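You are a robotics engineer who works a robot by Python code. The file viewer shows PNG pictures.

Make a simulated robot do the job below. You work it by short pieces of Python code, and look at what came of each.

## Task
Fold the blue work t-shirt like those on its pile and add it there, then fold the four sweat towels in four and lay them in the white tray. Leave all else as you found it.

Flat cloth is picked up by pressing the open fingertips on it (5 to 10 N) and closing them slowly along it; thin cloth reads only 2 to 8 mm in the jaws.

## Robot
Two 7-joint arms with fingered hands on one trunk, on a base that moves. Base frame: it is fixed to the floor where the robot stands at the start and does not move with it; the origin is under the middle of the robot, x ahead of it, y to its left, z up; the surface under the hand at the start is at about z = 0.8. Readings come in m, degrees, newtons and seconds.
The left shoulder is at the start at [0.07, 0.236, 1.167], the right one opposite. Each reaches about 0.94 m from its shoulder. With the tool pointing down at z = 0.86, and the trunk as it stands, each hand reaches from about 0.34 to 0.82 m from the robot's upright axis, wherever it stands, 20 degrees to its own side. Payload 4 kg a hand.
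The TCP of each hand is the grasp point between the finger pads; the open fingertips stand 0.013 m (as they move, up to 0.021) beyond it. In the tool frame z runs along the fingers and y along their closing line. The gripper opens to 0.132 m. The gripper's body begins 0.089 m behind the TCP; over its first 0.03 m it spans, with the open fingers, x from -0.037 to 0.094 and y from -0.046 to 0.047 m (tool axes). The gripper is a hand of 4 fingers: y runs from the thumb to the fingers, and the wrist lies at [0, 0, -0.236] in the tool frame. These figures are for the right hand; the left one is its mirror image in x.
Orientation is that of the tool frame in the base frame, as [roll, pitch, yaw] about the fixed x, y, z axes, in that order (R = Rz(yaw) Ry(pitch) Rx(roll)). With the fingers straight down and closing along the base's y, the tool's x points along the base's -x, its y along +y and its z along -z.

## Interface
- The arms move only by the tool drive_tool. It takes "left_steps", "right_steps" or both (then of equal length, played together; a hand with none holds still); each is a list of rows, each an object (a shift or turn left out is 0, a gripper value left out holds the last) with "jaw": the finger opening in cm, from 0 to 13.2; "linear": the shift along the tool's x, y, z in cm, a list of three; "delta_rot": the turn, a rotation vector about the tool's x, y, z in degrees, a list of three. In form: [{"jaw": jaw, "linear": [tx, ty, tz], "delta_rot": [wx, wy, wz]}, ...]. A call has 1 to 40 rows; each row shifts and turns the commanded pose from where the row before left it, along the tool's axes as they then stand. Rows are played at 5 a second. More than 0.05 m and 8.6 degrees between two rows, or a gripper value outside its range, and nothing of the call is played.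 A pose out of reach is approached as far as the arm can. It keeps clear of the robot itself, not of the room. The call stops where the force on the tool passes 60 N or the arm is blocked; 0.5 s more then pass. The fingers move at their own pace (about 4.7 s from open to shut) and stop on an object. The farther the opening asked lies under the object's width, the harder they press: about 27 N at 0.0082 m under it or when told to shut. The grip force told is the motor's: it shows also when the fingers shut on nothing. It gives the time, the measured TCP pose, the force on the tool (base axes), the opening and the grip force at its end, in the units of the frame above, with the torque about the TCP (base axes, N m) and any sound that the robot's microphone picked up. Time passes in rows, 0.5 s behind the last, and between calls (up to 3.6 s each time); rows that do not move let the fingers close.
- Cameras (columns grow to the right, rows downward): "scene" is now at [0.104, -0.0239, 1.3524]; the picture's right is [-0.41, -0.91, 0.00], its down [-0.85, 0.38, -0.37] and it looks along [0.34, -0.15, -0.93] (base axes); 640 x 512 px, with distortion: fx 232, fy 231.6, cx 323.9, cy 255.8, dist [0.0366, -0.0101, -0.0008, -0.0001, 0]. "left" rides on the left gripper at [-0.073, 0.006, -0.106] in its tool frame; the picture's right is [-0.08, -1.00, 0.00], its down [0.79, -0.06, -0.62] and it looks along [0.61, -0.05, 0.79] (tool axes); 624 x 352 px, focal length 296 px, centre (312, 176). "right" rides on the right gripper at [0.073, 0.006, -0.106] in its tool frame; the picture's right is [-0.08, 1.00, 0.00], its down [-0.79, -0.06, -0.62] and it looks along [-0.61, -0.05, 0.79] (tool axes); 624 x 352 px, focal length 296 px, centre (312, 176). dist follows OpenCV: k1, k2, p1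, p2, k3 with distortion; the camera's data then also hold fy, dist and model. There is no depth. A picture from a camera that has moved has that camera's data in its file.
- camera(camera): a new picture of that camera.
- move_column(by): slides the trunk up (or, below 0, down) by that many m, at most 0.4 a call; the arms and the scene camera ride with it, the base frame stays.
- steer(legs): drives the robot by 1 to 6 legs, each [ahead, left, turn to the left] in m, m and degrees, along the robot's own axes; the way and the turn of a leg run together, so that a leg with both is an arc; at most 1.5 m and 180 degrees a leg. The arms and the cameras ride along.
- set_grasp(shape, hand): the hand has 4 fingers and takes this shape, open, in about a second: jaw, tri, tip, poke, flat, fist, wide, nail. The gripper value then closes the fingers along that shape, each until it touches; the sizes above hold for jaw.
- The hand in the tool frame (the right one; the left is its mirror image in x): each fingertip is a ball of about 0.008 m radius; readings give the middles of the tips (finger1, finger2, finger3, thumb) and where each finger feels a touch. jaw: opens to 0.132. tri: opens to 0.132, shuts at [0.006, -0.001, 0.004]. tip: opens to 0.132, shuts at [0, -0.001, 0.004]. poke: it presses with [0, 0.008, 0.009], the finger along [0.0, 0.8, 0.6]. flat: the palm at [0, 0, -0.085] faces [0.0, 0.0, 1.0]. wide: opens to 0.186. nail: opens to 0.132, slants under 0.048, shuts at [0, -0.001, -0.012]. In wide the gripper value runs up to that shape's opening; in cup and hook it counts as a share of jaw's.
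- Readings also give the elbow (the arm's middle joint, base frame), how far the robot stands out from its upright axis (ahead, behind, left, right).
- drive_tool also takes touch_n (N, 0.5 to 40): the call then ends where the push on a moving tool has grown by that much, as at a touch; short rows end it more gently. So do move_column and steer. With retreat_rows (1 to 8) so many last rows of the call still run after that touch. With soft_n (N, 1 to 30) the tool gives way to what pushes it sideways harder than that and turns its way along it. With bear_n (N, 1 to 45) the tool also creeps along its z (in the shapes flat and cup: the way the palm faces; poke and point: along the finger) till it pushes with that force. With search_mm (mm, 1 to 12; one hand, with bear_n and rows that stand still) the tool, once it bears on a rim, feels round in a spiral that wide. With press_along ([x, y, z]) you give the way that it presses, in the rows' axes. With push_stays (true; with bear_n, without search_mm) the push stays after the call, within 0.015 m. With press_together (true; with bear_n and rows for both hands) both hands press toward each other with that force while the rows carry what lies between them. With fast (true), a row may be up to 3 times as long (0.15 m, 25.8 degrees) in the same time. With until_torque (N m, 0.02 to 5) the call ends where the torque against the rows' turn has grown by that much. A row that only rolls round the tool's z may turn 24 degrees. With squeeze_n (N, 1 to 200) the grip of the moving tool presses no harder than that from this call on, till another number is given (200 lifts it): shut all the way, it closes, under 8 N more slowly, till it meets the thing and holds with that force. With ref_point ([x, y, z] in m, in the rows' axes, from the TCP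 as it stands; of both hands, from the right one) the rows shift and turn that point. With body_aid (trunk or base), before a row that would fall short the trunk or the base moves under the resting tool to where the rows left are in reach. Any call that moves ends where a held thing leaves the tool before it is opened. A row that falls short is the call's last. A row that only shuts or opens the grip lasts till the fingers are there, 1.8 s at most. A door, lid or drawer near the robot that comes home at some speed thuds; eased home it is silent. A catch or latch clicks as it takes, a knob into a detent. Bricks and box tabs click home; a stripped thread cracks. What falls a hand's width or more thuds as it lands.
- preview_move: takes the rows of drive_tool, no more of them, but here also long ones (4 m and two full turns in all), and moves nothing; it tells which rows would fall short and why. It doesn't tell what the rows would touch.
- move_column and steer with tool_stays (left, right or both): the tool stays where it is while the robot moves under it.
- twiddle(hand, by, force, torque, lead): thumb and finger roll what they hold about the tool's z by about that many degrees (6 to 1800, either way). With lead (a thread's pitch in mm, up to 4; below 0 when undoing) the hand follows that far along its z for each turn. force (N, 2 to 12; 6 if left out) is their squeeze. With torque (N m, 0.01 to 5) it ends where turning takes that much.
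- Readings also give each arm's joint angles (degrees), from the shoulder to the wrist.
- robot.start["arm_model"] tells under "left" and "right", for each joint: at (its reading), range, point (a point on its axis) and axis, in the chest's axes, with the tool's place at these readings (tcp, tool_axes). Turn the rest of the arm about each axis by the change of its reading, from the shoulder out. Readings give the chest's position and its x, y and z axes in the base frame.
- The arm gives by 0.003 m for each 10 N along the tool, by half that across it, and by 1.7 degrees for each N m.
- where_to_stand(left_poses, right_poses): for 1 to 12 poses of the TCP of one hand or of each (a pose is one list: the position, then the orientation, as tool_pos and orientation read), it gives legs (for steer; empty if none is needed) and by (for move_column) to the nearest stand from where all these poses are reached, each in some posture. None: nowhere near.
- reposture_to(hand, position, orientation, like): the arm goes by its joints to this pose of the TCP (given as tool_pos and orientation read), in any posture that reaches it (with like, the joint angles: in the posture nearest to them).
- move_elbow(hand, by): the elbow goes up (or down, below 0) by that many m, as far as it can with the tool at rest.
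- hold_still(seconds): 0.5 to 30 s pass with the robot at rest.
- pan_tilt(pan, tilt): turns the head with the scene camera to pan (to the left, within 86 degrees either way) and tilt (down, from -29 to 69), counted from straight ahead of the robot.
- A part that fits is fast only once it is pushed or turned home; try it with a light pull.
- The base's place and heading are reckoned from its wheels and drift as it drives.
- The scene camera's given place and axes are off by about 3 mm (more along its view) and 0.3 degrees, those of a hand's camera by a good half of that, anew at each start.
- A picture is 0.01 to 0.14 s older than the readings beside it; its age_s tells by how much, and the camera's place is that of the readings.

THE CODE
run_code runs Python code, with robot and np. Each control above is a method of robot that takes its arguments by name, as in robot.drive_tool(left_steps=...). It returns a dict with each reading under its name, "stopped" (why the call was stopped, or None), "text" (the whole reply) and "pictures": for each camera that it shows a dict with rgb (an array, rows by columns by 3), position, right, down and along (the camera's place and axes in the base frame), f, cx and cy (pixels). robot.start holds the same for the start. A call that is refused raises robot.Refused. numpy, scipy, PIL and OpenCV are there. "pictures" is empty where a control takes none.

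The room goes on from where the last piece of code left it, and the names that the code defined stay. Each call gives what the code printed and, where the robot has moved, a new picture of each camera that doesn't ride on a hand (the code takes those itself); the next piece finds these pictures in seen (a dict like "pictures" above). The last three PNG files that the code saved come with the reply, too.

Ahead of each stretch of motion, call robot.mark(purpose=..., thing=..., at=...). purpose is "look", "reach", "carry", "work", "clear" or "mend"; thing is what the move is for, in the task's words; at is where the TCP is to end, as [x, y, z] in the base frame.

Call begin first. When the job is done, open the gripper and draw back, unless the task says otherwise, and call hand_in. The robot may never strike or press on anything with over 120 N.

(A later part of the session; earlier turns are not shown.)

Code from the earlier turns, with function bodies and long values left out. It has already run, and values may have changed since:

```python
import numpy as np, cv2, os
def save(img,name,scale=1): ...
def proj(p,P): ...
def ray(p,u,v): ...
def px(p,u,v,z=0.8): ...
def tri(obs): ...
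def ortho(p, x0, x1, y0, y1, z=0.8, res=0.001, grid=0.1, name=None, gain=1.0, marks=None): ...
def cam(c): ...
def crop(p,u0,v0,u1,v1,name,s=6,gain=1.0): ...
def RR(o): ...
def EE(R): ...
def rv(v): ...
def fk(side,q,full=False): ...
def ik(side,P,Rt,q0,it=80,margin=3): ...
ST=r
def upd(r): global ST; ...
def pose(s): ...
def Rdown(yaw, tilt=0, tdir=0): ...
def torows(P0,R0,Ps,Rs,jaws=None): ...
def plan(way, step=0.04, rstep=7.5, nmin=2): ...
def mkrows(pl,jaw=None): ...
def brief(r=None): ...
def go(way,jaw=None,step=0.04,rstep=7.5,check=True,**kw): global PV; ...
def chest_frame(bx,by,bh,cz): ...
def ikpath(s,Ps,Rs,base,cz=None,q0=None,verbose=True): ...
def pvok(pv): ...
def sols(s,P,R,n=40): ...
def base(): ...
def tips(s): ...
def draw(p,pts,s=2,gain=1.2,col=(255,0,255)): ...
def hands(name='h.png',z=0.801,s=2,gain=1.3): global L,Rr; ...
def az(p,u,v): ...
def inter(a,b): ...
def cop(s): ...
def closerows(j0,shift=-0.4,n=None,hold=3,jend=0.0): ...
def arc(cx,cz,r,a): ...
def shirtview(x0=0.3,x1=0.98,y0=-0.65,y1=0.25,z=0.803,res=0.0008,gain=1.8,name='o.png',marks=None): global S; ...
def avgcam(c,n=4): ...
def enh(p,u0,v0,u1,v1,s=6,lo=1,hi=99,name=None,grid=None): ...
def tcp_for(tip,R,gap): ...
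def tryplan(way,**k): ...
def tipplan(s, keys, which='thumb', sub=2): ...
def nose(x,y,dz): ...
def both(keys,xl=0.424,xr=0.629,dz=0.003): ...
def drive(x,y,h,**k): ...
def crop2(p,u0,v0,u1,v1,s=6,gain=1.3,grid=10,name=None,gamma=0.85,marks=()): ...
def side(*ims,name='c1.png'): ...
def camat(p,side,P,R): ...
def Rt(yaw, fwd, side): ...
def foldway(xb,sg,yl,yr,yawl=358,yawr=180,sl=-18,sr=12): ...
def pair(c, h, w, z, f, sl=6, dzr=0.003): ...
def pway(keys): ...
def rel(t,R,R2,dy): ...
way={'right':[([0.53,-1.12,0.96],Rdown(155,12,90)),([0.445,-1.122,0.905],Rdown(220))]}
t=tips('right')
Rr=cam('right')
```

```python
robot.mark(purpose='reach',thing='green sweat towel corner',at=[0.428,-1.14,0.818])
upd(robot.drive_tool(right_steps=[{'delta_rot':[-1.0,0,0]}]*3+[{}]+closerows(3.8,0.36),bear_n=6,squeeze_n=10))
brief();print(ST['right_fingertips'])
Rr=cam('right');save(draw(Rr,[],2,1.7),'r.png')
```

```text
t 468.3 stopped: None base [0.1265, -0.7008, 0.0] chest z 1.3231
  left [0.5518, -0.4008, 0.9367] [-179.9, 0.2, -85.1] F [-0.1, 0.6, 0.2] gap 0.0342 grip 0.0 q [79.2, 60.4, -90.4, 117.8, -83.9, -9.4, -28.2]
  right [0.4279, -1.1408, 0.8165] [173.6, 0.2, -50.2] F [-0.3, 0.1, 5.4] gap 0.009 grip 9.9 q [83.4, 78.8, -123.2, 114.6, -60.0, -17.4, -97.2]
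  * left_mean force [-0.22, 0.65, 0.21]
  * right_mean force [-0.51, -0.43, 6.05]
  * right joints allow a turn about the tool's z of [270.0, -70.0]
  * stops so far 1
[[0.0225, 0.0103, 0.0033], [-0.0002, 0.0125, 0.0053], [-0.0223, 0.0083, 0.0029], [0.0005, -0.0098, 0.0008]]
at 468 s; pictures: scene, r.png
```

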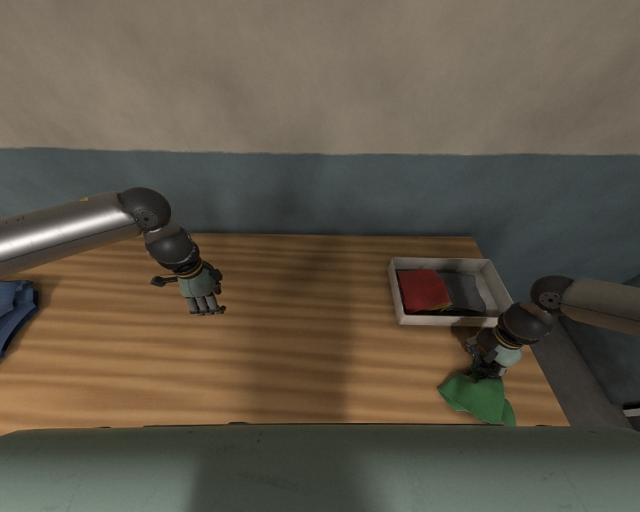

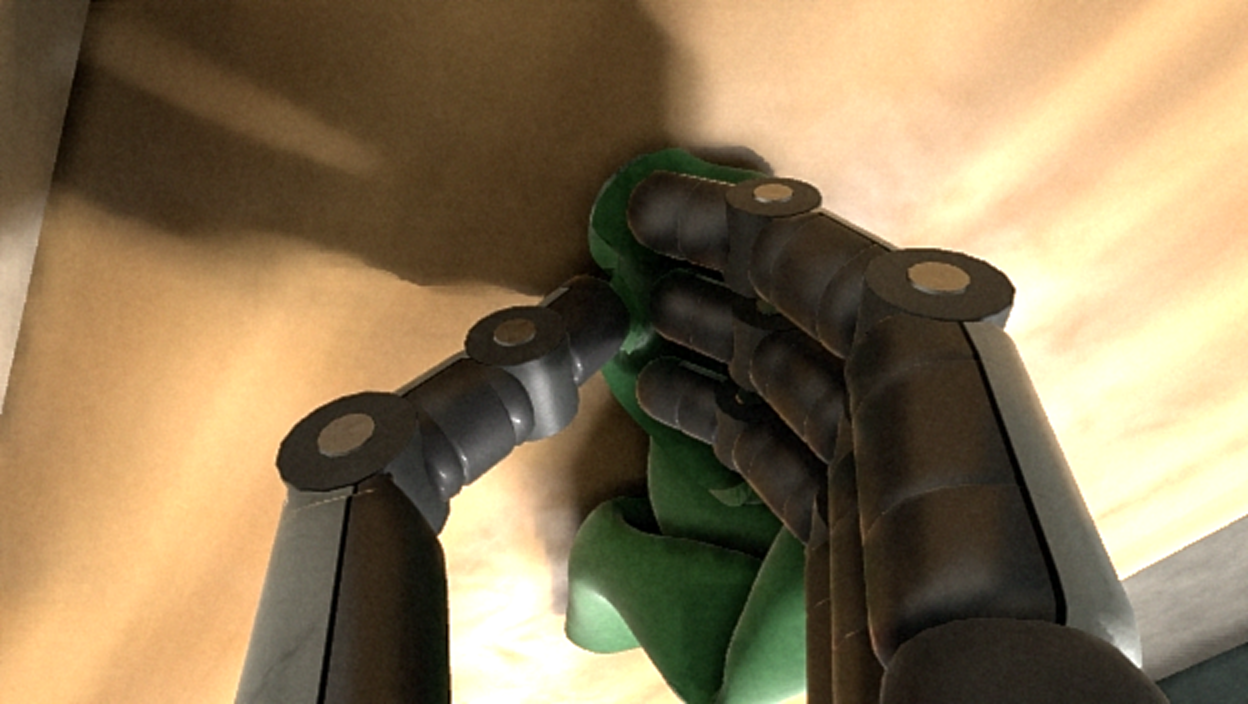

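```python
robot.mark(purpose='carry',thing='green sweat towel',at=[0.56,-0.80,1.21])
go({'right':[([0.424,-1.137,0.87],Rdown(218)),([0.41,-1.11,0.96],Rdown(210))]},step=0.02)
brief();print(ST['right_fingertips'])
Rr=cam('right');save(draw(Rr,[],2,1.5),'r.png')
```

```text
t 471.2 stopped: None base [0.1264, -0.7008, 0.0] chest z 1.3231
  left [0.5519, -0.401, 0.9368] [-179.9, 0.2, -85.1] F [-0.3, 0.8, 0.3] gap 0.0342 grip 0.1 q [79.3, 60.4, -90.4, 117.8, -83.9, -9.4, -28.2]
  right [0.4091, -1.1096, 0.9591] [-179.8, 0.0, -59.8] F [-0.3, 0.0, -0.4] gap 0.0048 grip 10.0 q [94.0, 95.7, -105.5, 137.2, -82.1, -8.8, -79.2]
  * right joints allow a turn about the tool's z of [250.0, -90.0]
  * stops so far 1
[[0.0228, 0.0059, 0.003], [-0.0006, 0.0119, 0.006], [-0.0228, 0.0047, 0.0028], [0.0004, -0.0083, 0.0026]]
at 471 s; pictures: scene, r.png
```

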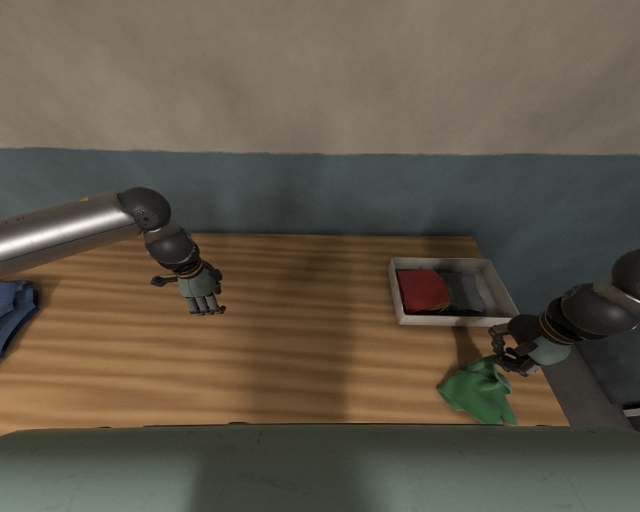

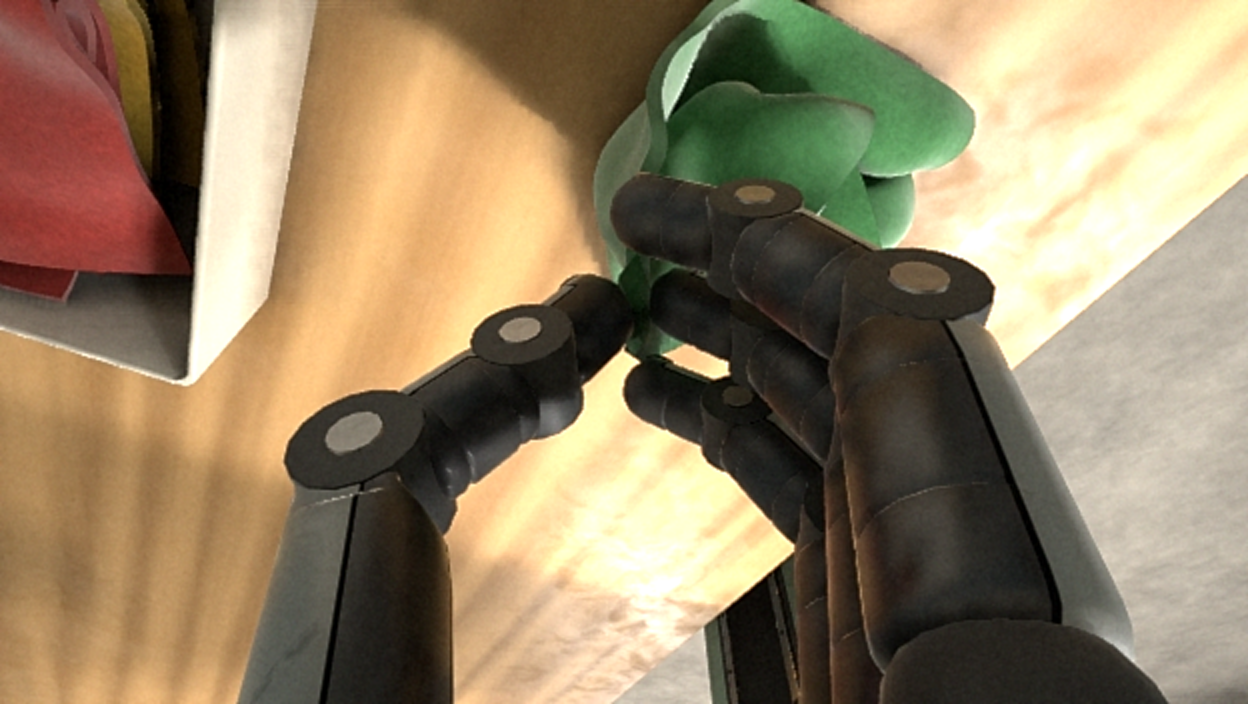

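```python
way={'right':[([0.435,-1.03,1.06],Rdown(200,6,90)),([0.47,-0.90,1.15],Rdown(188,10,90)),([0.53,-0.825,1.20],Rdown(182,12,90)),([0.585,-0.80,1.22],Rdown(180,12,90))]}
print(tryplan(way,step=0.03))
pl=plan(way,step=0.03);ikpath('right',pl['right'][0],pl['right'][1],base())
```

```text
17 [('right hand would fall short', 'row 6, 7, 8 (row 6: joint 4, 5 at its end (1 is at the shoulder); short by 0.03 m and 2.0 degrees; another posture of the arm reaches the last pose; with body_aid the robot looks for a place from which the rows are in reach)')]
False
right [ 0.412 -1.102  0.971] [ 68.  95. -78. 140. -81.  -6. -75.] 0.0002
right [ 0.417 -1.086  0.995] [ 33.  95. -40. 141. -81.  -0. -69.] 0.0029
right [ 0.423 -1.069  1.018] [  6.  97.  -8. 141. -81.   5. -64.] 0.0094
right [ 0.429 -1.05   1.04 ] [-12.  98.  14. 141. -81.  11. -59.] 0.0144
right [ 0.435 -1.03   1.06 ] [-25. 101.  30. 141. -81.  16. -53.] 0.0178
right [ 0.441 -1.008  1.078] [-36. 104.  45. 141. -81.  20. -46.] 0.0206
right [ 0.446 -0.985  1.095] [-43. 107.  57. 141. -81.  23. -39.] 0.0221
right [ 0.451 -0.961  1.111] [-49. 111.  67. 141. -81.  26. -31.] 0.0217
right [ 0.457 -0.937  1.126] [-54. 115.  75. 141. -81.  28. -24.] 0.0188
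right [ 0.465 -0.913  1.141] [-57. 118.  82. 141. -81.  29. -17.] 0.0129
right [ 0.475 -0.89   1.157] [-59. 122.  87. 141. -81.  30. -10.] 0.0032
right [ 0.488 -0.868  1.171] [-58. 126.  88. 138. -80.  31.  -6.] 0.0
right [ 0.504 -0.848  1.184] [-58. 130.  89. 134. -80.  32.  -4.] 0.0
right [ 0.523 -0.83   1.196] [-58. 134.  89. 129. -80.  32.  -4.] 0.0
right [ 0.546 -0.815  1.207] [-58. 138.  88. 123. -80.  32.  -5.] 0.0
right [ 0.572 -0.804  1.216] [-58. 142.  87. 116. -81.  32.  -8.] 0.0001
right [ 0.585 -0.8    1.22 ] [-57. 143.  86. 113. -81.  33.  -9.] 0.0
at 471 s; pictures: scene
```

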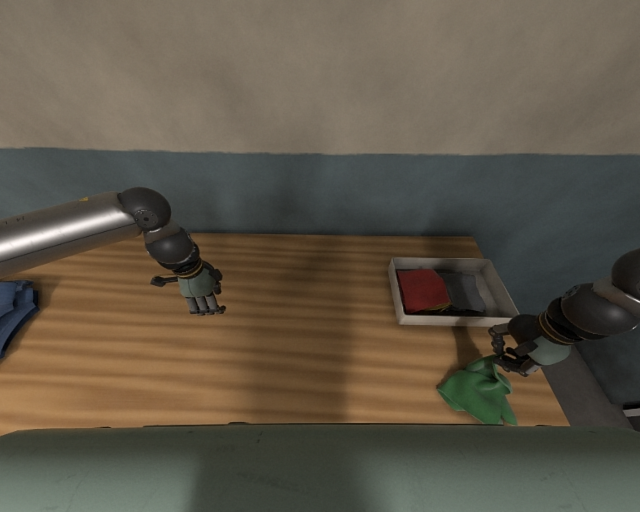

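```python
for tl in (15,22):
    way={'right':[([0.43,-1.07,0.99],Rdown(205,tl*0.7,180)),([0.45,-0.98,1.07],Rdown(195,tl,180)),([0.48,-0.885,1.15],Rdown(188,tl,170)),([0.535,-0.82,1.20],Rdown(182,tl*0.7,140)),([0.585,-0.80,1.22],Rdown(180,12,90))]}
    print(tryplan(way,step=0.03))
    pl=plan(way,step=0.03);ikpath('right',pl['right'][0][::2],pl['right'][1][::2],base())
```

```text
17 every row is in reach
True
right [ 0.415 -1.099  0.967] [ 10.  93. -22. 138. -81.  -5. -73.] 0.0002
right [ 0.434 -1.057  1.001] [-36. 117.  21. 135. -68.  12. -55.] 0.0
right [ 0.443 -1.014  1.039] [-38. 125.  29. 136. -66.  22. -41.] 0.0
right [ 0.452 -0.972  1.077] [-37. 132.  37. 136. -64.  31. -30.] 0.0001
right [ 0.464 -0.929  1.114] [-37. 137.  44. 134. -63.  38. -21.] 0.0001
right [ 0.48  -0.886  1.149] [-36. 142.  50. 130. -61.  44. -13.] 0.0001
right [ 0.506 -0.845  1.18 ] [-39. 144.  59. 125. -63.  45.  -7.] 0.0
right [ 0.546 -0.814  1.206] [-50. 144.  76. 117. -76.  40.  -7.] 0.0001
right [ 0.585 -0.8    1.22 ] [-50. 144.  77. 114. -73.  36.  -7.] 0.0
17 every row is in reach
True
right [ 0.415 -1.101  0.965] [  4.  94. -17. 137. -81.  -4. -73.] 0.0002
right [ 0.432 -1.064  0.995] [-40. 120.  21. 131. -67.  16. -58.] 0.0
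right [ 0.442 -1.02   1.034] [-41. 128.  29. 131. -67.  26. -45.] 0.0002
right [ 0.451 -0.977  1.073] [-42. 135.  37. 130. -66.  36. -35.] 0.0001
right [ 0.462 -0.933  1.111] [-40. 139.  43. 129. -65.  43. -26.] 0.0001
right [ 0.478 -0.889  1.147] [-40. 143.  49. 125. -63.  50. -18.] 0.0001
right [ 0.505 -0.847  1.179] [-40. 144.  57. 121. -62.  50. -11.] 0.0001
right [ 0.546 -0.814  1.206] [-46. 144.  68. 116. -69.  44.  -8.] 0.0001
right [ 0.585 -0.8    1.22 ] [-49. 144.  75. 114. -72.  36.  -7.] 0.0001
at 471 s; pictures: scene
```

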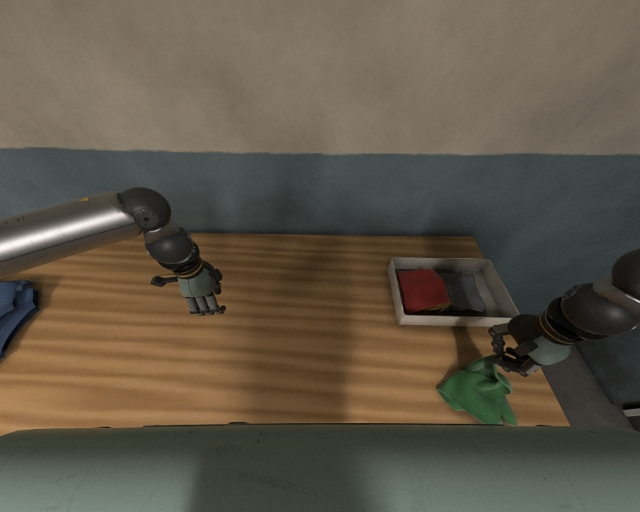

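```python
go({'right':[([0.425,-1.09,0.965],Rdown(207,14,180)),([0.445,-1.01,1.01],Rdown(198,22,180))]},step=0.03,rstep=6)
brief();print(ST['right_fingertips'])
```

```text
t 476.2 stopped: None base [0.1264, -0.7008, 0.0] chest z 1.3237
  left [0.5517, -0.4009, 0.9369] [-179.9, 0.2, -85.1] F [-0.2, 0.7, 0.2] gap 0.0342 grip 0.1 q [79.4, 60.5, -90.6, 118.0, -83.8, -9.5, -28.1]
  right [0.4445, -1.0096, 1.0091] [159.0, 6.5, -73.0] F [-0.1, -0.6, -0.2] gap 0.005 grip 10.1 q [-46.7, 133.9, 27.3, 127.1, -60.7, 27.2, -43.7]
  * right joints allow a turn about the tool's z of [220.0, -130.0]
  * stops so far 1
[[0.0228, 0.0059, 0.003], [0.0003, 0.0126, 0.0054], [-0.0228, 0.0047, 0.0028], [-0.0007, -0.0068, 0.0023]]
at 476 s; pictures: scene
```

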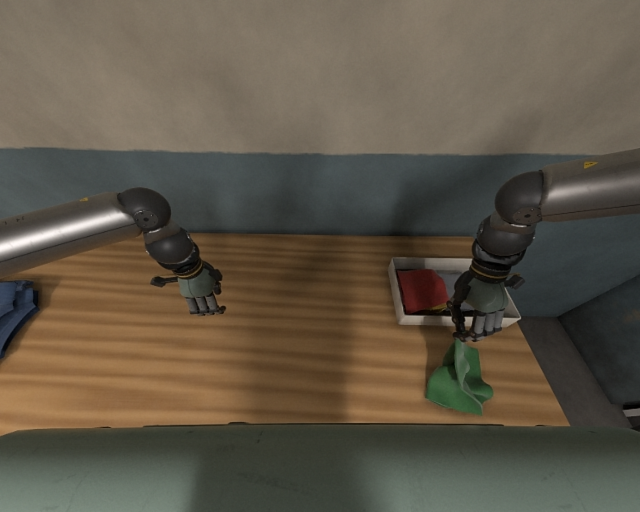

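```python
c,Rb=chest_frame(*base(),ST['chest position'][2]);q0=np.array(ST['right_joint angles'],float)
def jpath(q0,q1,n=9):
    for t in np.linspace(0,1,n):
        f=fk('right',q0+(q1-q0)*t);print(np.round(c+Rb@f[0],3),np.round(Rb@f[1][:,2],2))
for P,R,g in (([0.585,-0.80,1.22],Rdown(180,12,90),[128,37,-107,116,-69,31,-6]),([0.47,-0.90,1.12],Rdown(190,15,180),[125,55,-115,128,-69,25,-20]),([0.45,-0.98,1.03],Rdown(195,15,180),[115,70,-118,130,-72,15,-40])):
    q1,e=ikpath('right',[P],[R],base(),q0=g);jpath(q0,q1)
```

```text
right [ 0.585 -0.8    1.22 ] [ 131.   36. -106.  114.  -71.   36.   -7.] 0.0
[ 0.45  -1.014  1.01 ] [-0.37 -0.   -0.93]
[ 0.472 -1.072  1.047] [-0.21  0.14 -0.97]
[ 0.484 -1.08   1.06 ] [-0.07  0.33 -0.94]
[ 0.507 -1.041  1.065] [ 0.03  0.53 -0.85]
[ 0.538 -0.969  1.083] [ 0.03  0.68 -0.73]
[ 0.561 -0.887  1.118] [-0.05  0.74 -0.67]
[ 0.566 -0.82   1.156] [-0.14  0.67 -0.73]
[ 0.568 -0.788  1.186] [-0.14  0.49 -0.86]
[ 0.585 -0.8    1.22 ] [ 0.    0.21 -0.98]
right [ 0.47 -0.9   1.12] [ 127.   44. -114.  131.  -77.   37.  -17.] 0.0
[ 0.45  -1.014  1.01 ] [-0.37 -0.   -0.93]
[ 0.449 -1.072  1.042] [-0.27  0.11 -0.96]
[ 0.44  -1.076  1.047] [-0.17  0.29 -0.94]
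[ 0.442 -1.034  1.043] [-0.12  0.48 -0.87]
[ 0.453 -0.966  1.049] [-0.14  0.61 -0.78]
[ 0.458 -0.899  1.067] [-0.24  0.64 -0.73]
[ 0.454 -0.857  1.086] [-0.33  0.53 -0.78]
[ 0.454 -0.856  1.099] [-0.35  0.3  -0.89]
[ 0.47 -0.9   1.12] [-0.26  0.   -0.97]
right [ 0.45 -0.98  1.03] [ 116.   59. -119.  134.  -81.   19.  -34.] 0.0
[ 0.45  -1.014  1.01 ] [-0.37 -0.   -0.93]
[ 0.443 -1.086  1.035] [-0.28  0.05 -0.96]
[ 0.423 -1.108  1.035] [-0.21  0.16 -0.96]
[ 0.411 -1.086  1.018] [-0.17  0.31 -0.94]
[ 0.412 -1.036  1.003] [-0.17  0.43 -0.89]
[ 0.42  -0.98   0.999] [-0.21  0.48 -0.85]
[ 0.425 -0.943  1.003] [-0.28  0.42 -0.86]
[ 0.433 -0.94   1.011] [-0.3   0.25 -0.92]
[ 0.45 -0.98  1.03] [-0.26  0.   -0.97]
at 476 s; pictures: none, as the robot has not moved
```

```python
try:
    upd(robot.reposture_to(hand='right',position=[0.47,-0.90,1.12],orientation=[float(x) for x in EE(Rdown(190,15,180))],like=[127,44,-114,131,-77,37,-17]))
except robot.Refused as e: print('refused',e)
brief();print(ST['right_fingertips'])
Rr=cam('right');save(draw(Rr,[],2,1.5),'r.png')
```

```text
refused it found no way there; nothing moved
t 476.2 stopped: None base [0.1264, -0.7008, 0.0] chest z 1.3237
  left [0.5517, -0.4009, 0.9369] [-179.9, 0.2, -85.1] F [-0.2, 0.7, 0.2] gap 0.0342 grip 0.1 q [79.4, 60.5, -90.6, 118.0, -83.8, -9.5, -28.1]
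  right [0.4445, -1.0096, 1.0091] [159.0, 6.5, -73.0] F [-0.1, -0.6, -0.2] gap 0.005 grip 10.1 q [-46.7, 133.9, 27.3, 127.1, -60.7, 27.2, -43.7]
  * right joints allow a turn about the tool's z of [220.0, -130.0]
  * stops so far 1
[[0.0228, 0.0059, 0.003], [0.0003, 0.0126, 0.0054], [-0.0228, 0.0047, 0.0028], [-0.0007, -0.0068, 0.0023]]
at 477 s; pictures: scene, r.png
```

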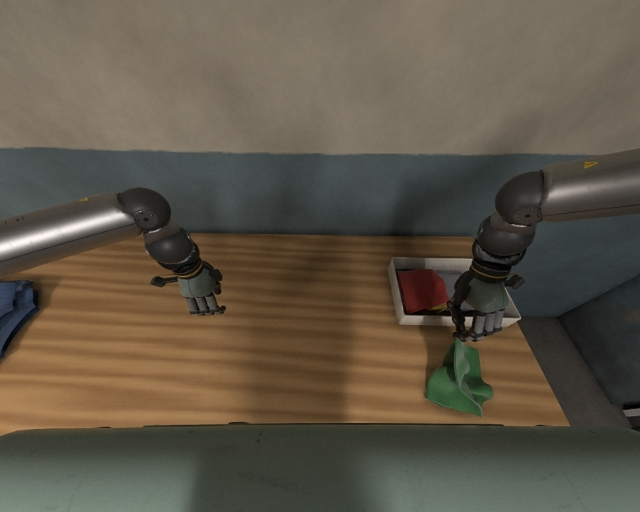

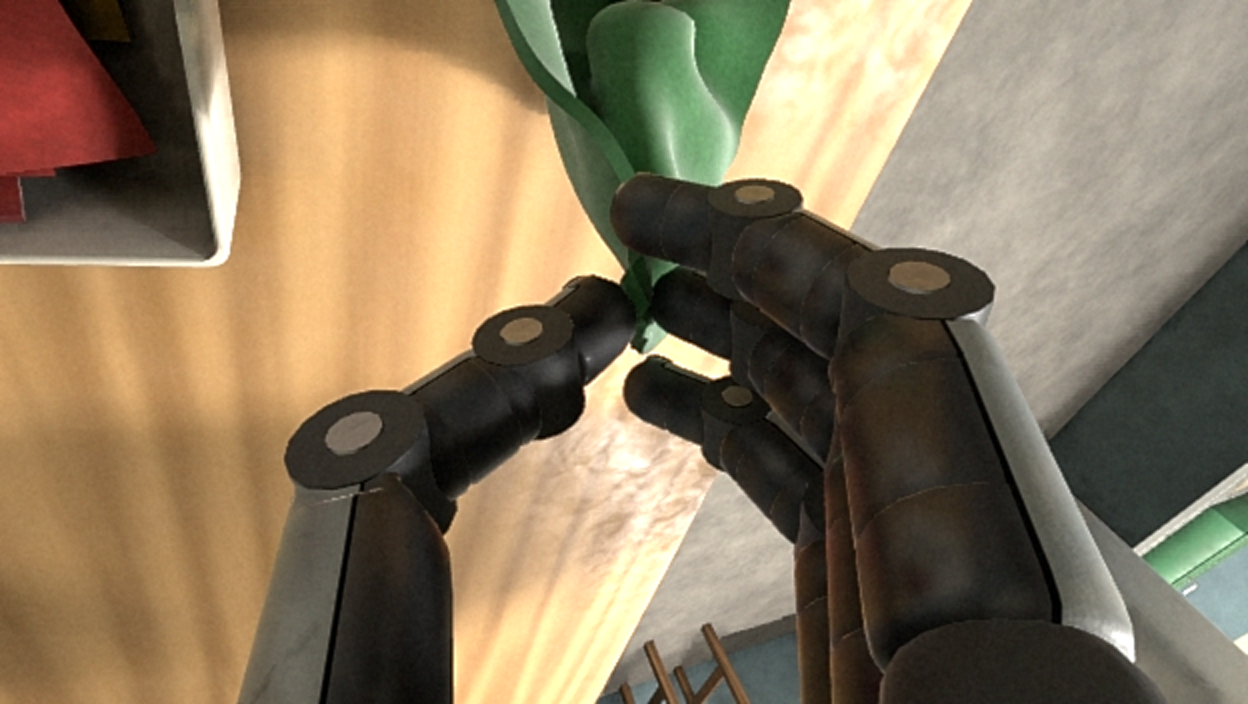

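```python
def jp(q0,q1,n=21): return np.array([c+Rb@fk('right',q0+(q1-q0)*t)[0] for t in np.linspace(0,1,n)])
cands=[([0.49,-0.86,1.13],Rdown(188,15,120),[125,45,-113,125,-66,32,-14]),([0.50,-0.84,1.10],Rdown(185,10,100),[120,40,-113,125,-66,22,-10]),([0.48,-0.84,1.05],Rdown(185,6,120),[115,38,-115,128,-68,15,-10]),([0.52,-0.80,1.15],Rdown(180,14,90),[125,35,-110,125,-66,26,0])]
for P,R,g in cands:
    q1,e=ikpath('right',[P],[R],base(),q0=g);J=jp(q0,q1);m=J[J[:,1]<-0.87]
    print('max x near tray',m[:,0].max().round(3),'min z',J[:,2].min().round(3))
    if m[:,0].max()>0.50: continue
    try:
        upd(robot.reposture_to(hand='right',position=P,orientation=[float(x) for x in EE(R)],like=[float(x) for x in q1]));print('done');break
    except robot.Refused as e: print('refused',e)
brief();print(ST['right_fingertips'])
Rr=cam('right');save(draw(Rr,[],2,1.5),'r.png')
```

```text
right [ 0.49 -0.86  1.13] [ 128.   51. -112.  134.  -67.   31.  -12.] 0.0
max x near tray 0.486 min z 1.01
refused it found no way there; nothing moved
right [ 0.5  -0.84  1.1 ] [ 123.   46. -110.  136.  -66.   20.   -3.] 0.0
max x near tray 0.491 min z 1.01
refused it found no way there; nothing moved
right [ 0.48 -0.84  1.05] [ 116.   40. -112.  138.  -67.   13.    1.] 0.0
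max x near tray 0.471 min z 1.01
refused it found no way there; nothing moved
right [ 0.52 -0.8   1.15] [ 127.   43. -106.  132.  -63.   26.    5.] 0.0
max x near tray 0.518 min z 1.01
t 476.2 stopped: None base [0.1264, -0.7008, 0.0] chest z 1.3237
  left [0.5517, -0.4009, 0.9369] [-179.9, 0.2, -85.1] F [-0.2, 0.7, 0.2] gap 0.0342 grip 0.1 q [79.4, 60.5, -90.6, 118.0, -83.8, -9.5, -28.1]
  right [0.4445, -1.0096, 1.0091] [159.0, 6.5, -73.0] F [-0.1, -0.6, -0.2] gap 0.005 grip 10.1 q [-46.7, 133.9, 27.3, 127.1, -60.7, 27.2, -43.7]
  * right joints allow a turn about the tool's z of [220.0, -130.0]
  * stops so far 1
[[0.0228, 0.0059, 0.003], [0.0003, 0.0126, 0.0054], [-0.0228, 0.0047, 0.0028], [-0.0007, -0.0068, 0.0023]]
at 477 s; pictures: scene, r.png
```

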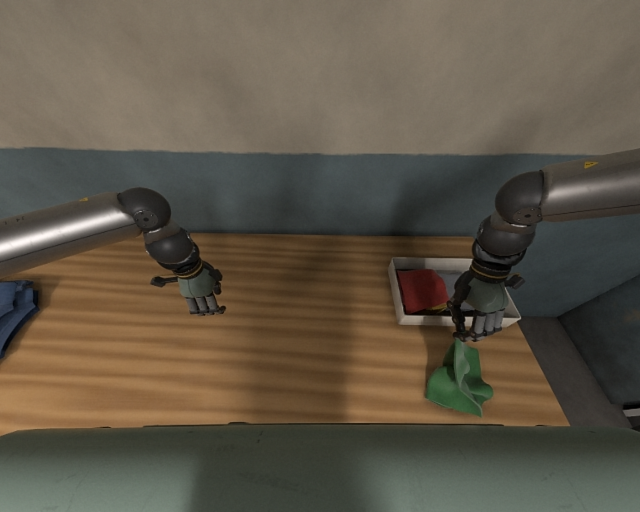

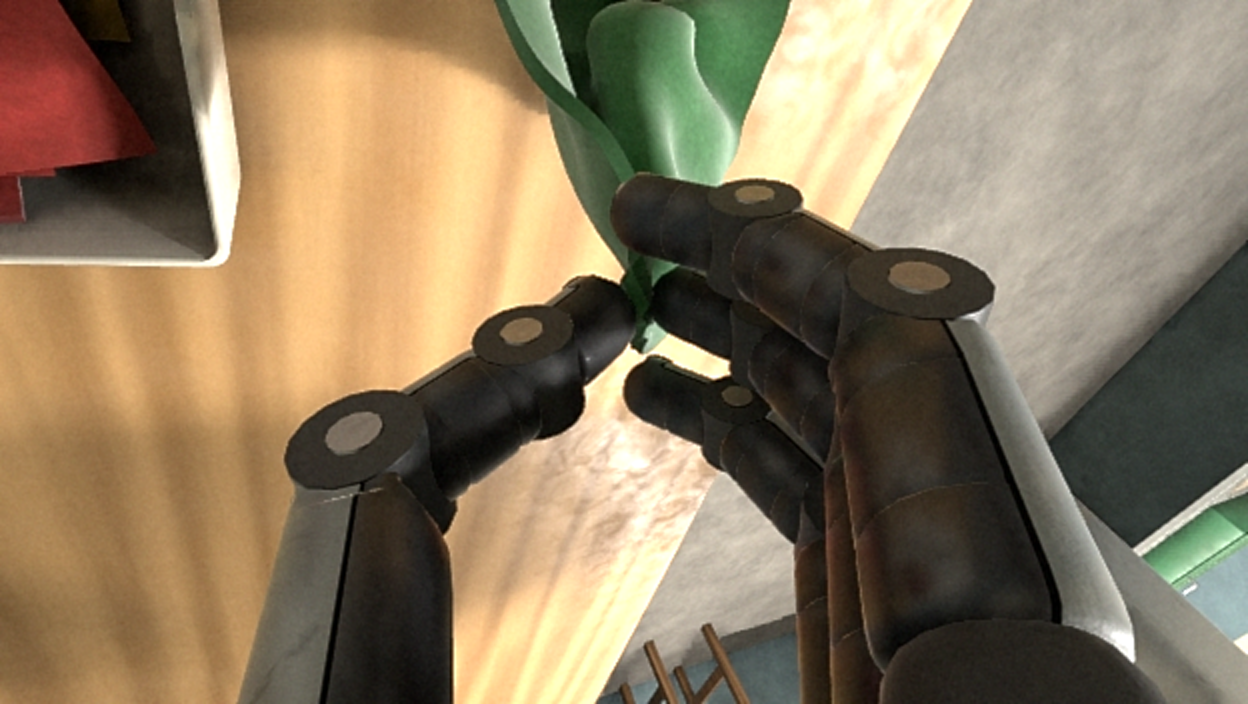

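```python
way={'right':[([0.455,-0.945,1.09],Rdown(192,22,178)),([0.48,-0.865,1.17],Rdown(186,20,165)),([0.53,-0.79,1.225],Rdown(180,15,130))]}
if tryplan(way,step=0.03): go(way,step=0.03,rstep=6)
brief();print(ST['right_fingertips'])
S=cam('scene');Rr=cam('right');save(draw(Rr,[],2,1.5),'r.png')
crop2(S,290,200,450,390,s=5,gain=1.6,name='c.png',gamma=1.0,grid=20);
```

```text
12 every row is in reach
t 480.2 stopped: None base [0.1265, -0.7008, 0.0] chest z 1.3226
  left [0.5518, -0.4004, 0.9367] [-179.9, 0.2, -85.1] F [-0.1, 0.7, 0.3] gap 0.0342 grip 0.0 q [79.5, 60.5, -90.6, 118.0, -83.9, -9.4, -28.1]
  right [0.5316, -0.7914, 1.2253] [170.0, 11.4, -91.2] F [0.1, 0.2, 0.3] gap 0.005 grip 10.0 q [-39.8, 146.8, 64.1, 116.3, -61.3, 49.4, -1.4]
  * right joints allow a turn about the tool's z of [170.0, -170.0]
  * stops so far 1
[[0.0228, 0.0059, 0.003], [0.0003, 0.0126, 0.0054], [-0.0228, 0.0047, 0.0028], [-0.0007, -0.0068, 0.0023]]
at 480 s; pictures: scene, r.png, c.png
```

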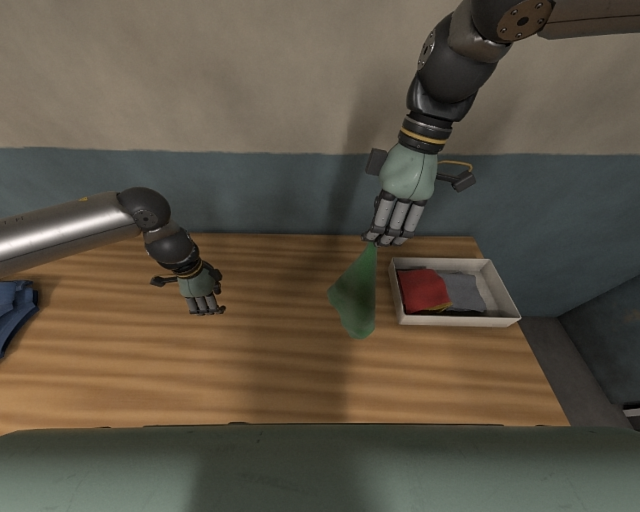

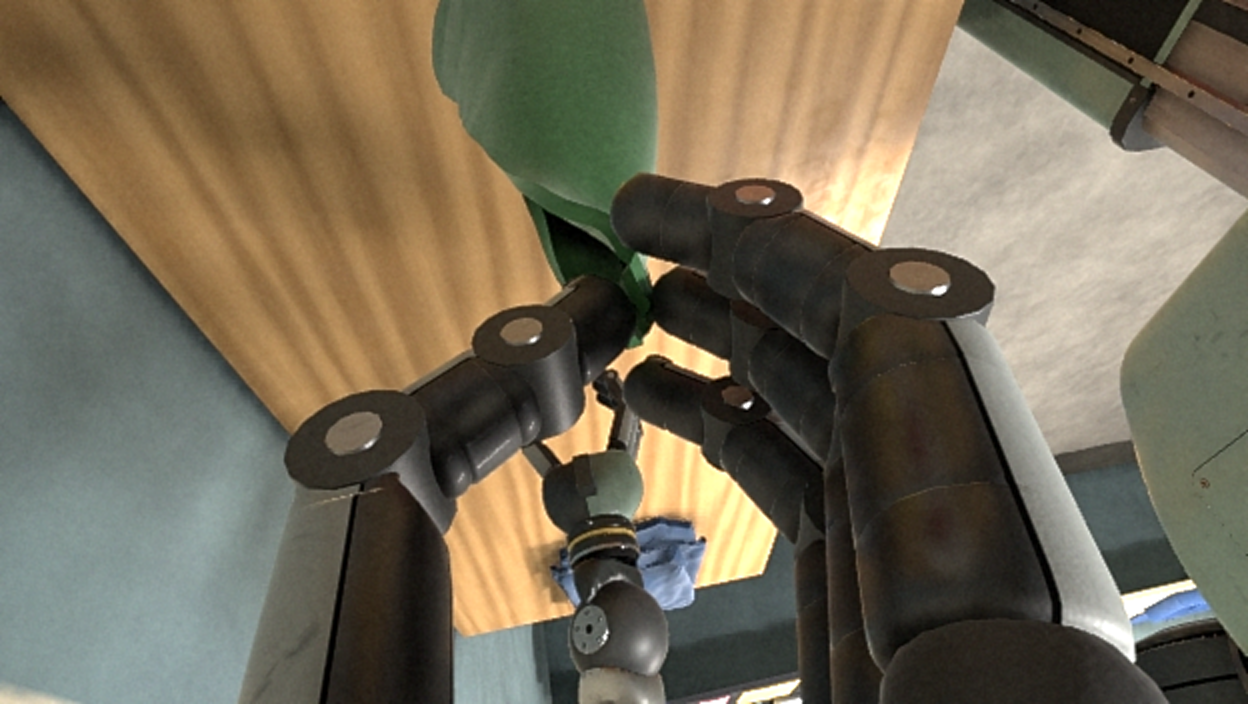

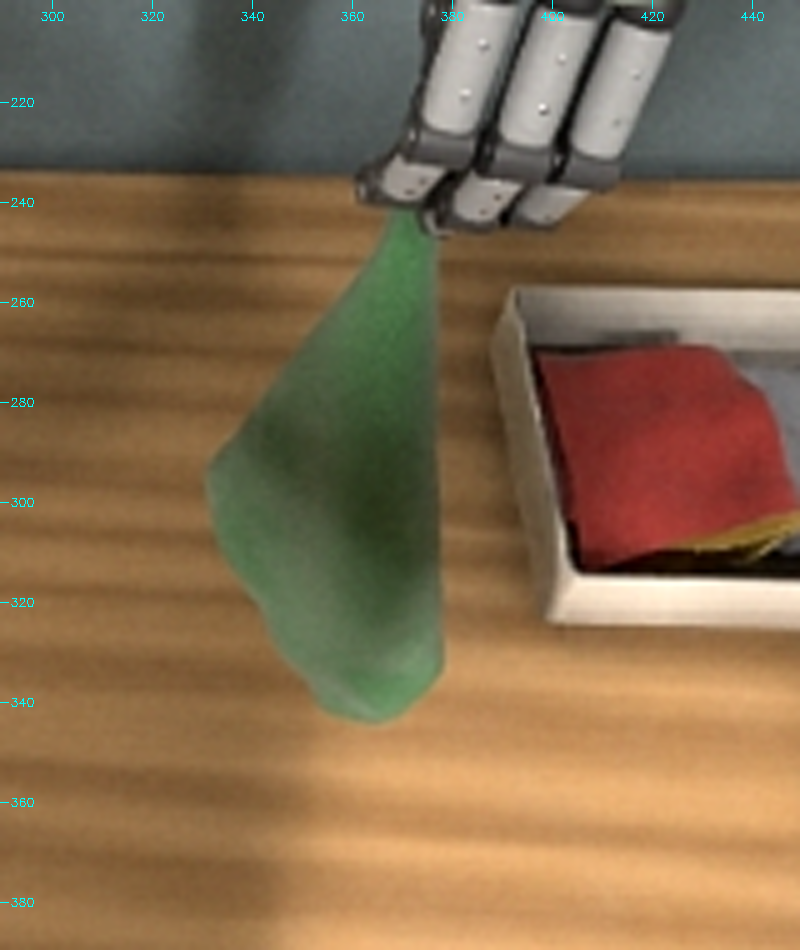

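```python
c,Rb=chest_frame(*base(),ST['chest position'][2]);q0=np.array(ST['right_joint angles'],float)
for P,R,g in (([0.575,-0.76,1.235],Rdown(260,14,90),[128,37,-107,116,-69,31,-86]),([0.56,-0.70,1.235],Rdown(260,20,90),[128,30,-107,116,-65,35,-80])):
    q1,e=ikpath('right',[P],[R],base(),q0=g);jpath(q0,q1)
```

```text
right [ 0.575 -0.76   1.235] [ 131.   33. -102.  113.  -69.   37.  -81.] 0.0001
[ 0.537 -0.796  1.226] [-0.17  0.2  -0.97]
[ 0.581 -0.927  1.281] [ 0.08  0.28 -0.96]
[ 0.58  -1.02   1.301] [ 0.25  0.42 -0.87]
[ 0.578 -1.047  1.285] [ 0.33  0.59 -0.74]
[ 0.592 -1.002  1.265] [ 0.28  0.75 -0.59]
[ 0.602 -0.911  1.263] [ 0.12  0.84 -0.53]
[ 0.59  -0.813  1.265] [-0.05  0.79 -0.61]
[ 0.569 -0.753  1.252] [-0.12  0.58 -0.8 ]
[ 0.575 -0.76   1.235] [ 0.    0.24 -0.97]
right [ 0.56  -0.7    1.235] [ 129.   30. -100.  115.  -60.   34.  -72.] 0.0
[ 0.537 -0.796  1.226] [-0.17  0.2  -0.97]
[ 0.583 -0.923  1.281] [ 0.08  0.29 -0.95]
[ 0.586 -1.012  1.303] [ 0.27  0.44 -0.86]
[ 0.588 -1.035  1.291] [ 0.35  0.61 -0.7 ]
[ 0.604 -0.986  1.277] [ 0.31  0.78 -0.55]
[ 0.612 -0.887  1.281] [ 0.15  0.87 -0.47]
[ 0.592 -0.779  1.287] [-0.04  0.84 -0.54]
[ 0.561 -0.706  1.268] [-0.12  0.66 -0.74]
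[ 0.56  -0.7    1.235] [ 0.    0.34 -0.94]
at 480 s; pictures: none, as the robot has not moved
```

```python
robot.mark(purpose='reach',thing='green sweat towel second corner',at=[0.585,-0.62,1.0])
way={'left':[([0.59,-0.60,1.0],Rdown(180,62,270))]}
if tryplan(way,rstep=6): go(way,jaw=4.5,rstep=6)
brief()
S=cam('scene');L=cam('left');save(draw(L,[],2,1.5)[::-1,::-1],'l.png')
crop2(S,290,200,450,390,s=5,gain=1.6,name='c.png',gamma=1.0,grid=20);
```

```text
12 every row is in reach
t 483.3 stopped: None base [0.1265, -0.7008, 0.0] chest z 1.3248
  left [0.5901, -0.5998, 1.0014] [179.5, -62.1, -89.4] F [-0.2, 1.0, -0.1] gap 0.0438 grip 0.0 q [59.9, 63.4, -80.7, 109.0, -34.4, 28.3, -43.1]
  right [0.5318, -0.7914, 1.2253] [170.0, 11.4, -91.2] F [0.2, 0.1, 0.1] gap 0.005 grip 10.1 q [-40.0, 146.7, 64.0, 116.5, -61.1, 49.1, -1.3]
  * left joints allow a turn about the tool's z of [130.0, -220.0]
  * stops so far 1
at 483 s; pictures: scene, l.png, c.png
```

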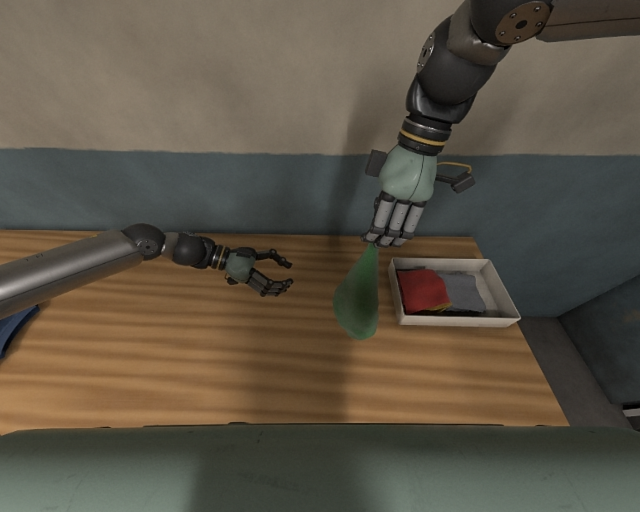

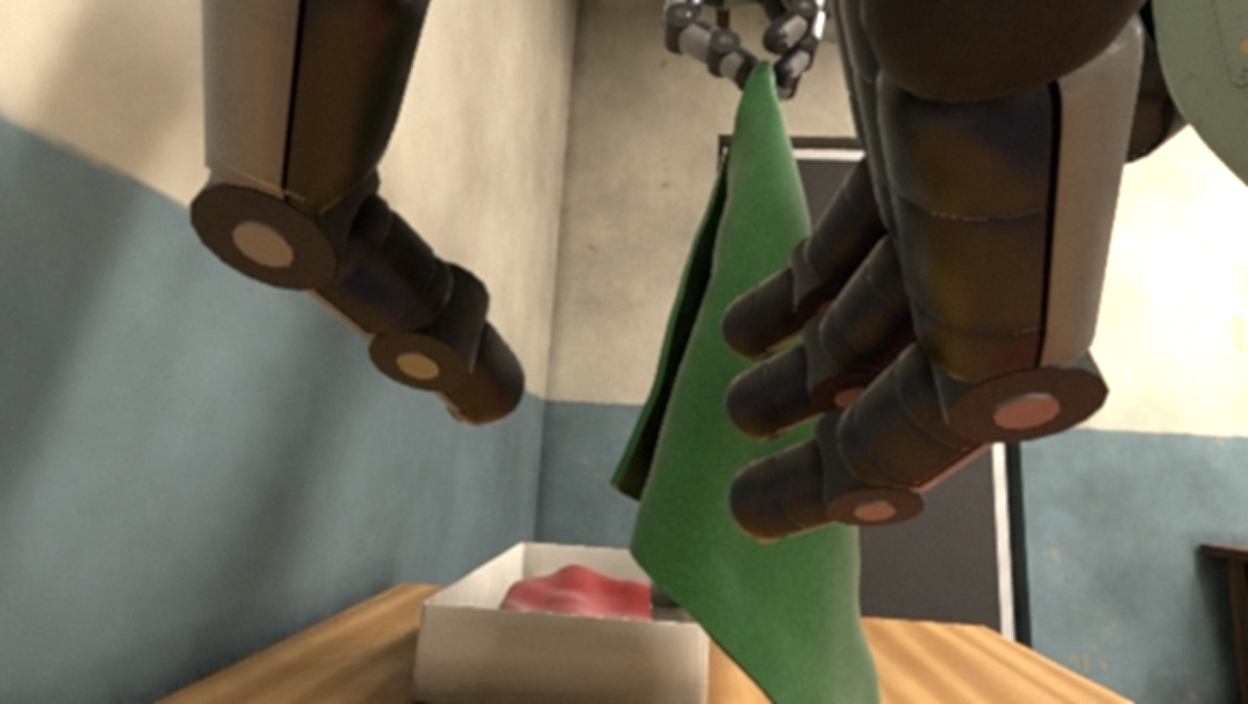

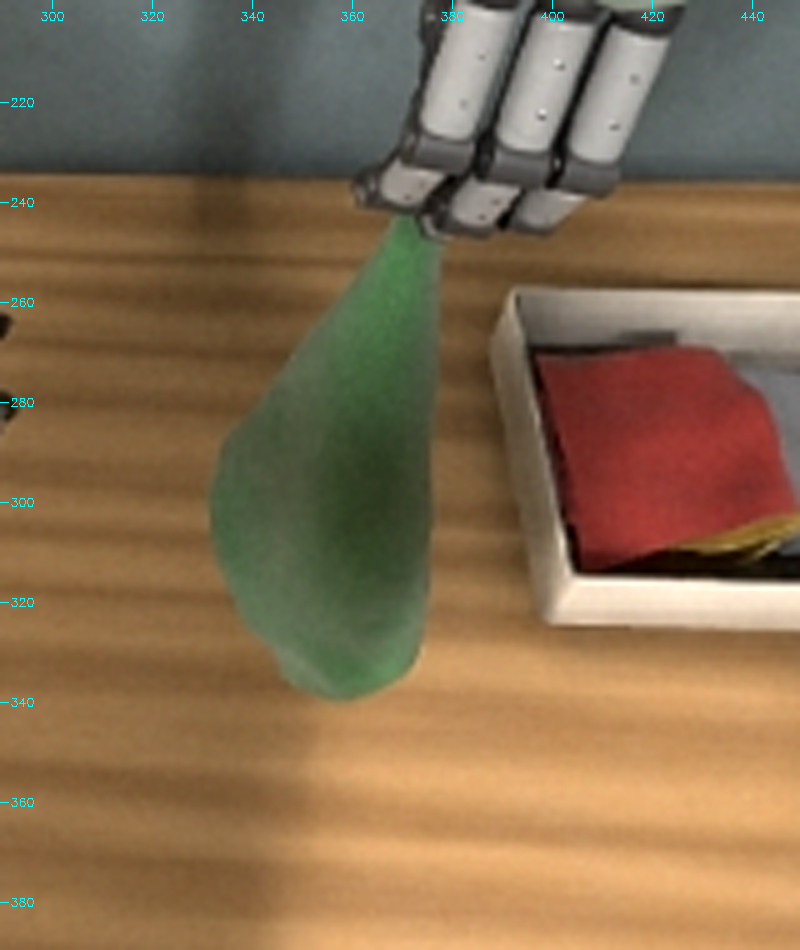

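```python
way={'right':[([0.545,-0.785,1.228],Rdown(258,15,130))],'left':[([0.53,-0.615,0.995],Rdown(180,62,270))]}
if tryplan(way,rstep=7): go(way,rstep=7)
brief()
S=cam('scene');L=cam('left');save(draw(L,[],2,1.5)[::-1,::-1],'l.png')
crop2(S,270,200,430,390,s=5,gain=1.6,name='c.png',gamma=1.0,grid=20);
```

```text
13 every row is in reach
t 490.3 stopped: None base [0.1264, -0.7008, 0.0] chest z 1.3238
  left [0.5301, -0.6151, 0.9934] [-179.6, -62.0, -90.1] F [-0.2, 0.7, 0.1] gap 0.0438 grip 0.1 q [57.0, 68.2, -83.9, 119.9, -28.9, 21.4, -42.6]
  right [0.5452, -0.7852, 1.2274] [-170.4, 11.6, -11.3] F [-0.1, 0.1, -0.1] gap 0.005 grip 10.0 q [-48.2, 146.5, 74.2, 112.3, -72.1, 46.1, -83.8]
  * left joints allow a turn about the tool's z of [130.0, -220.0]
  * right joints allow a turn about the tool's z of [250.0, -80.0]
  * stops so far 1
at 490 s; pictures: scene, l.png, c.png
```

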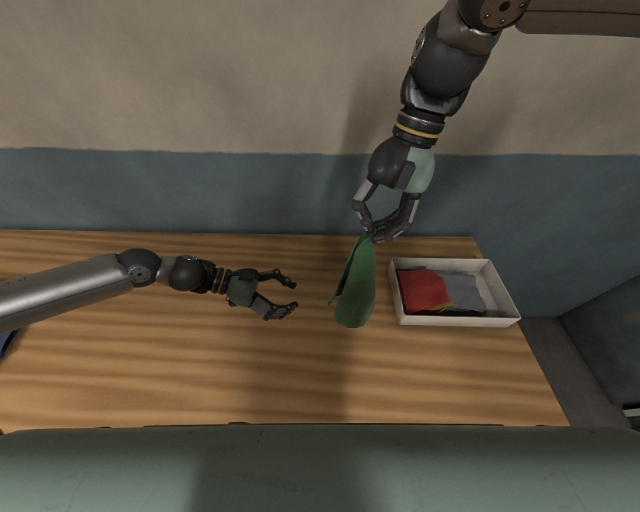

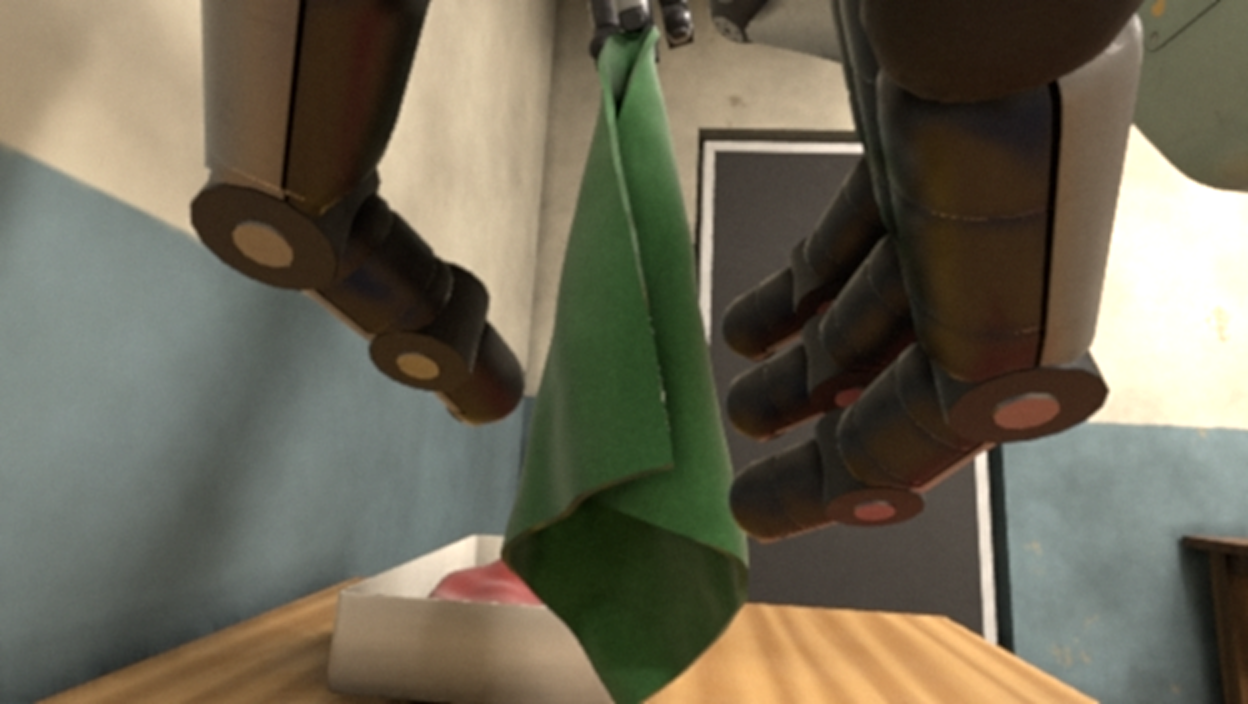

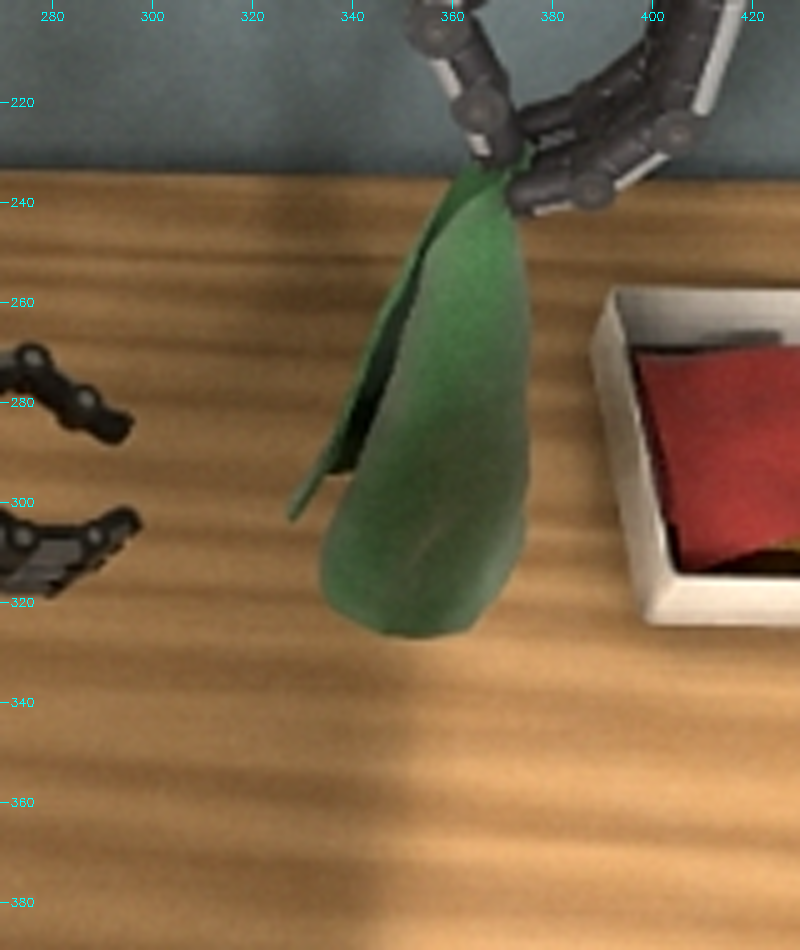

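```python
ims=[];im2=[]
for i in range(3):
    S=cam('scene');L=cam('left');ims.append(crop2(L,235,20,385,220,s=3,gain=1.7,grid=20));im2.append(crop2(S,315,260,380,335,s=7,gain=1.7,grid=10))
save(np.hstack(ims),'l.png');save(np.hstack(im2),'c.png')
```

```text
at 494 s; pictures: l.png, c.png
```

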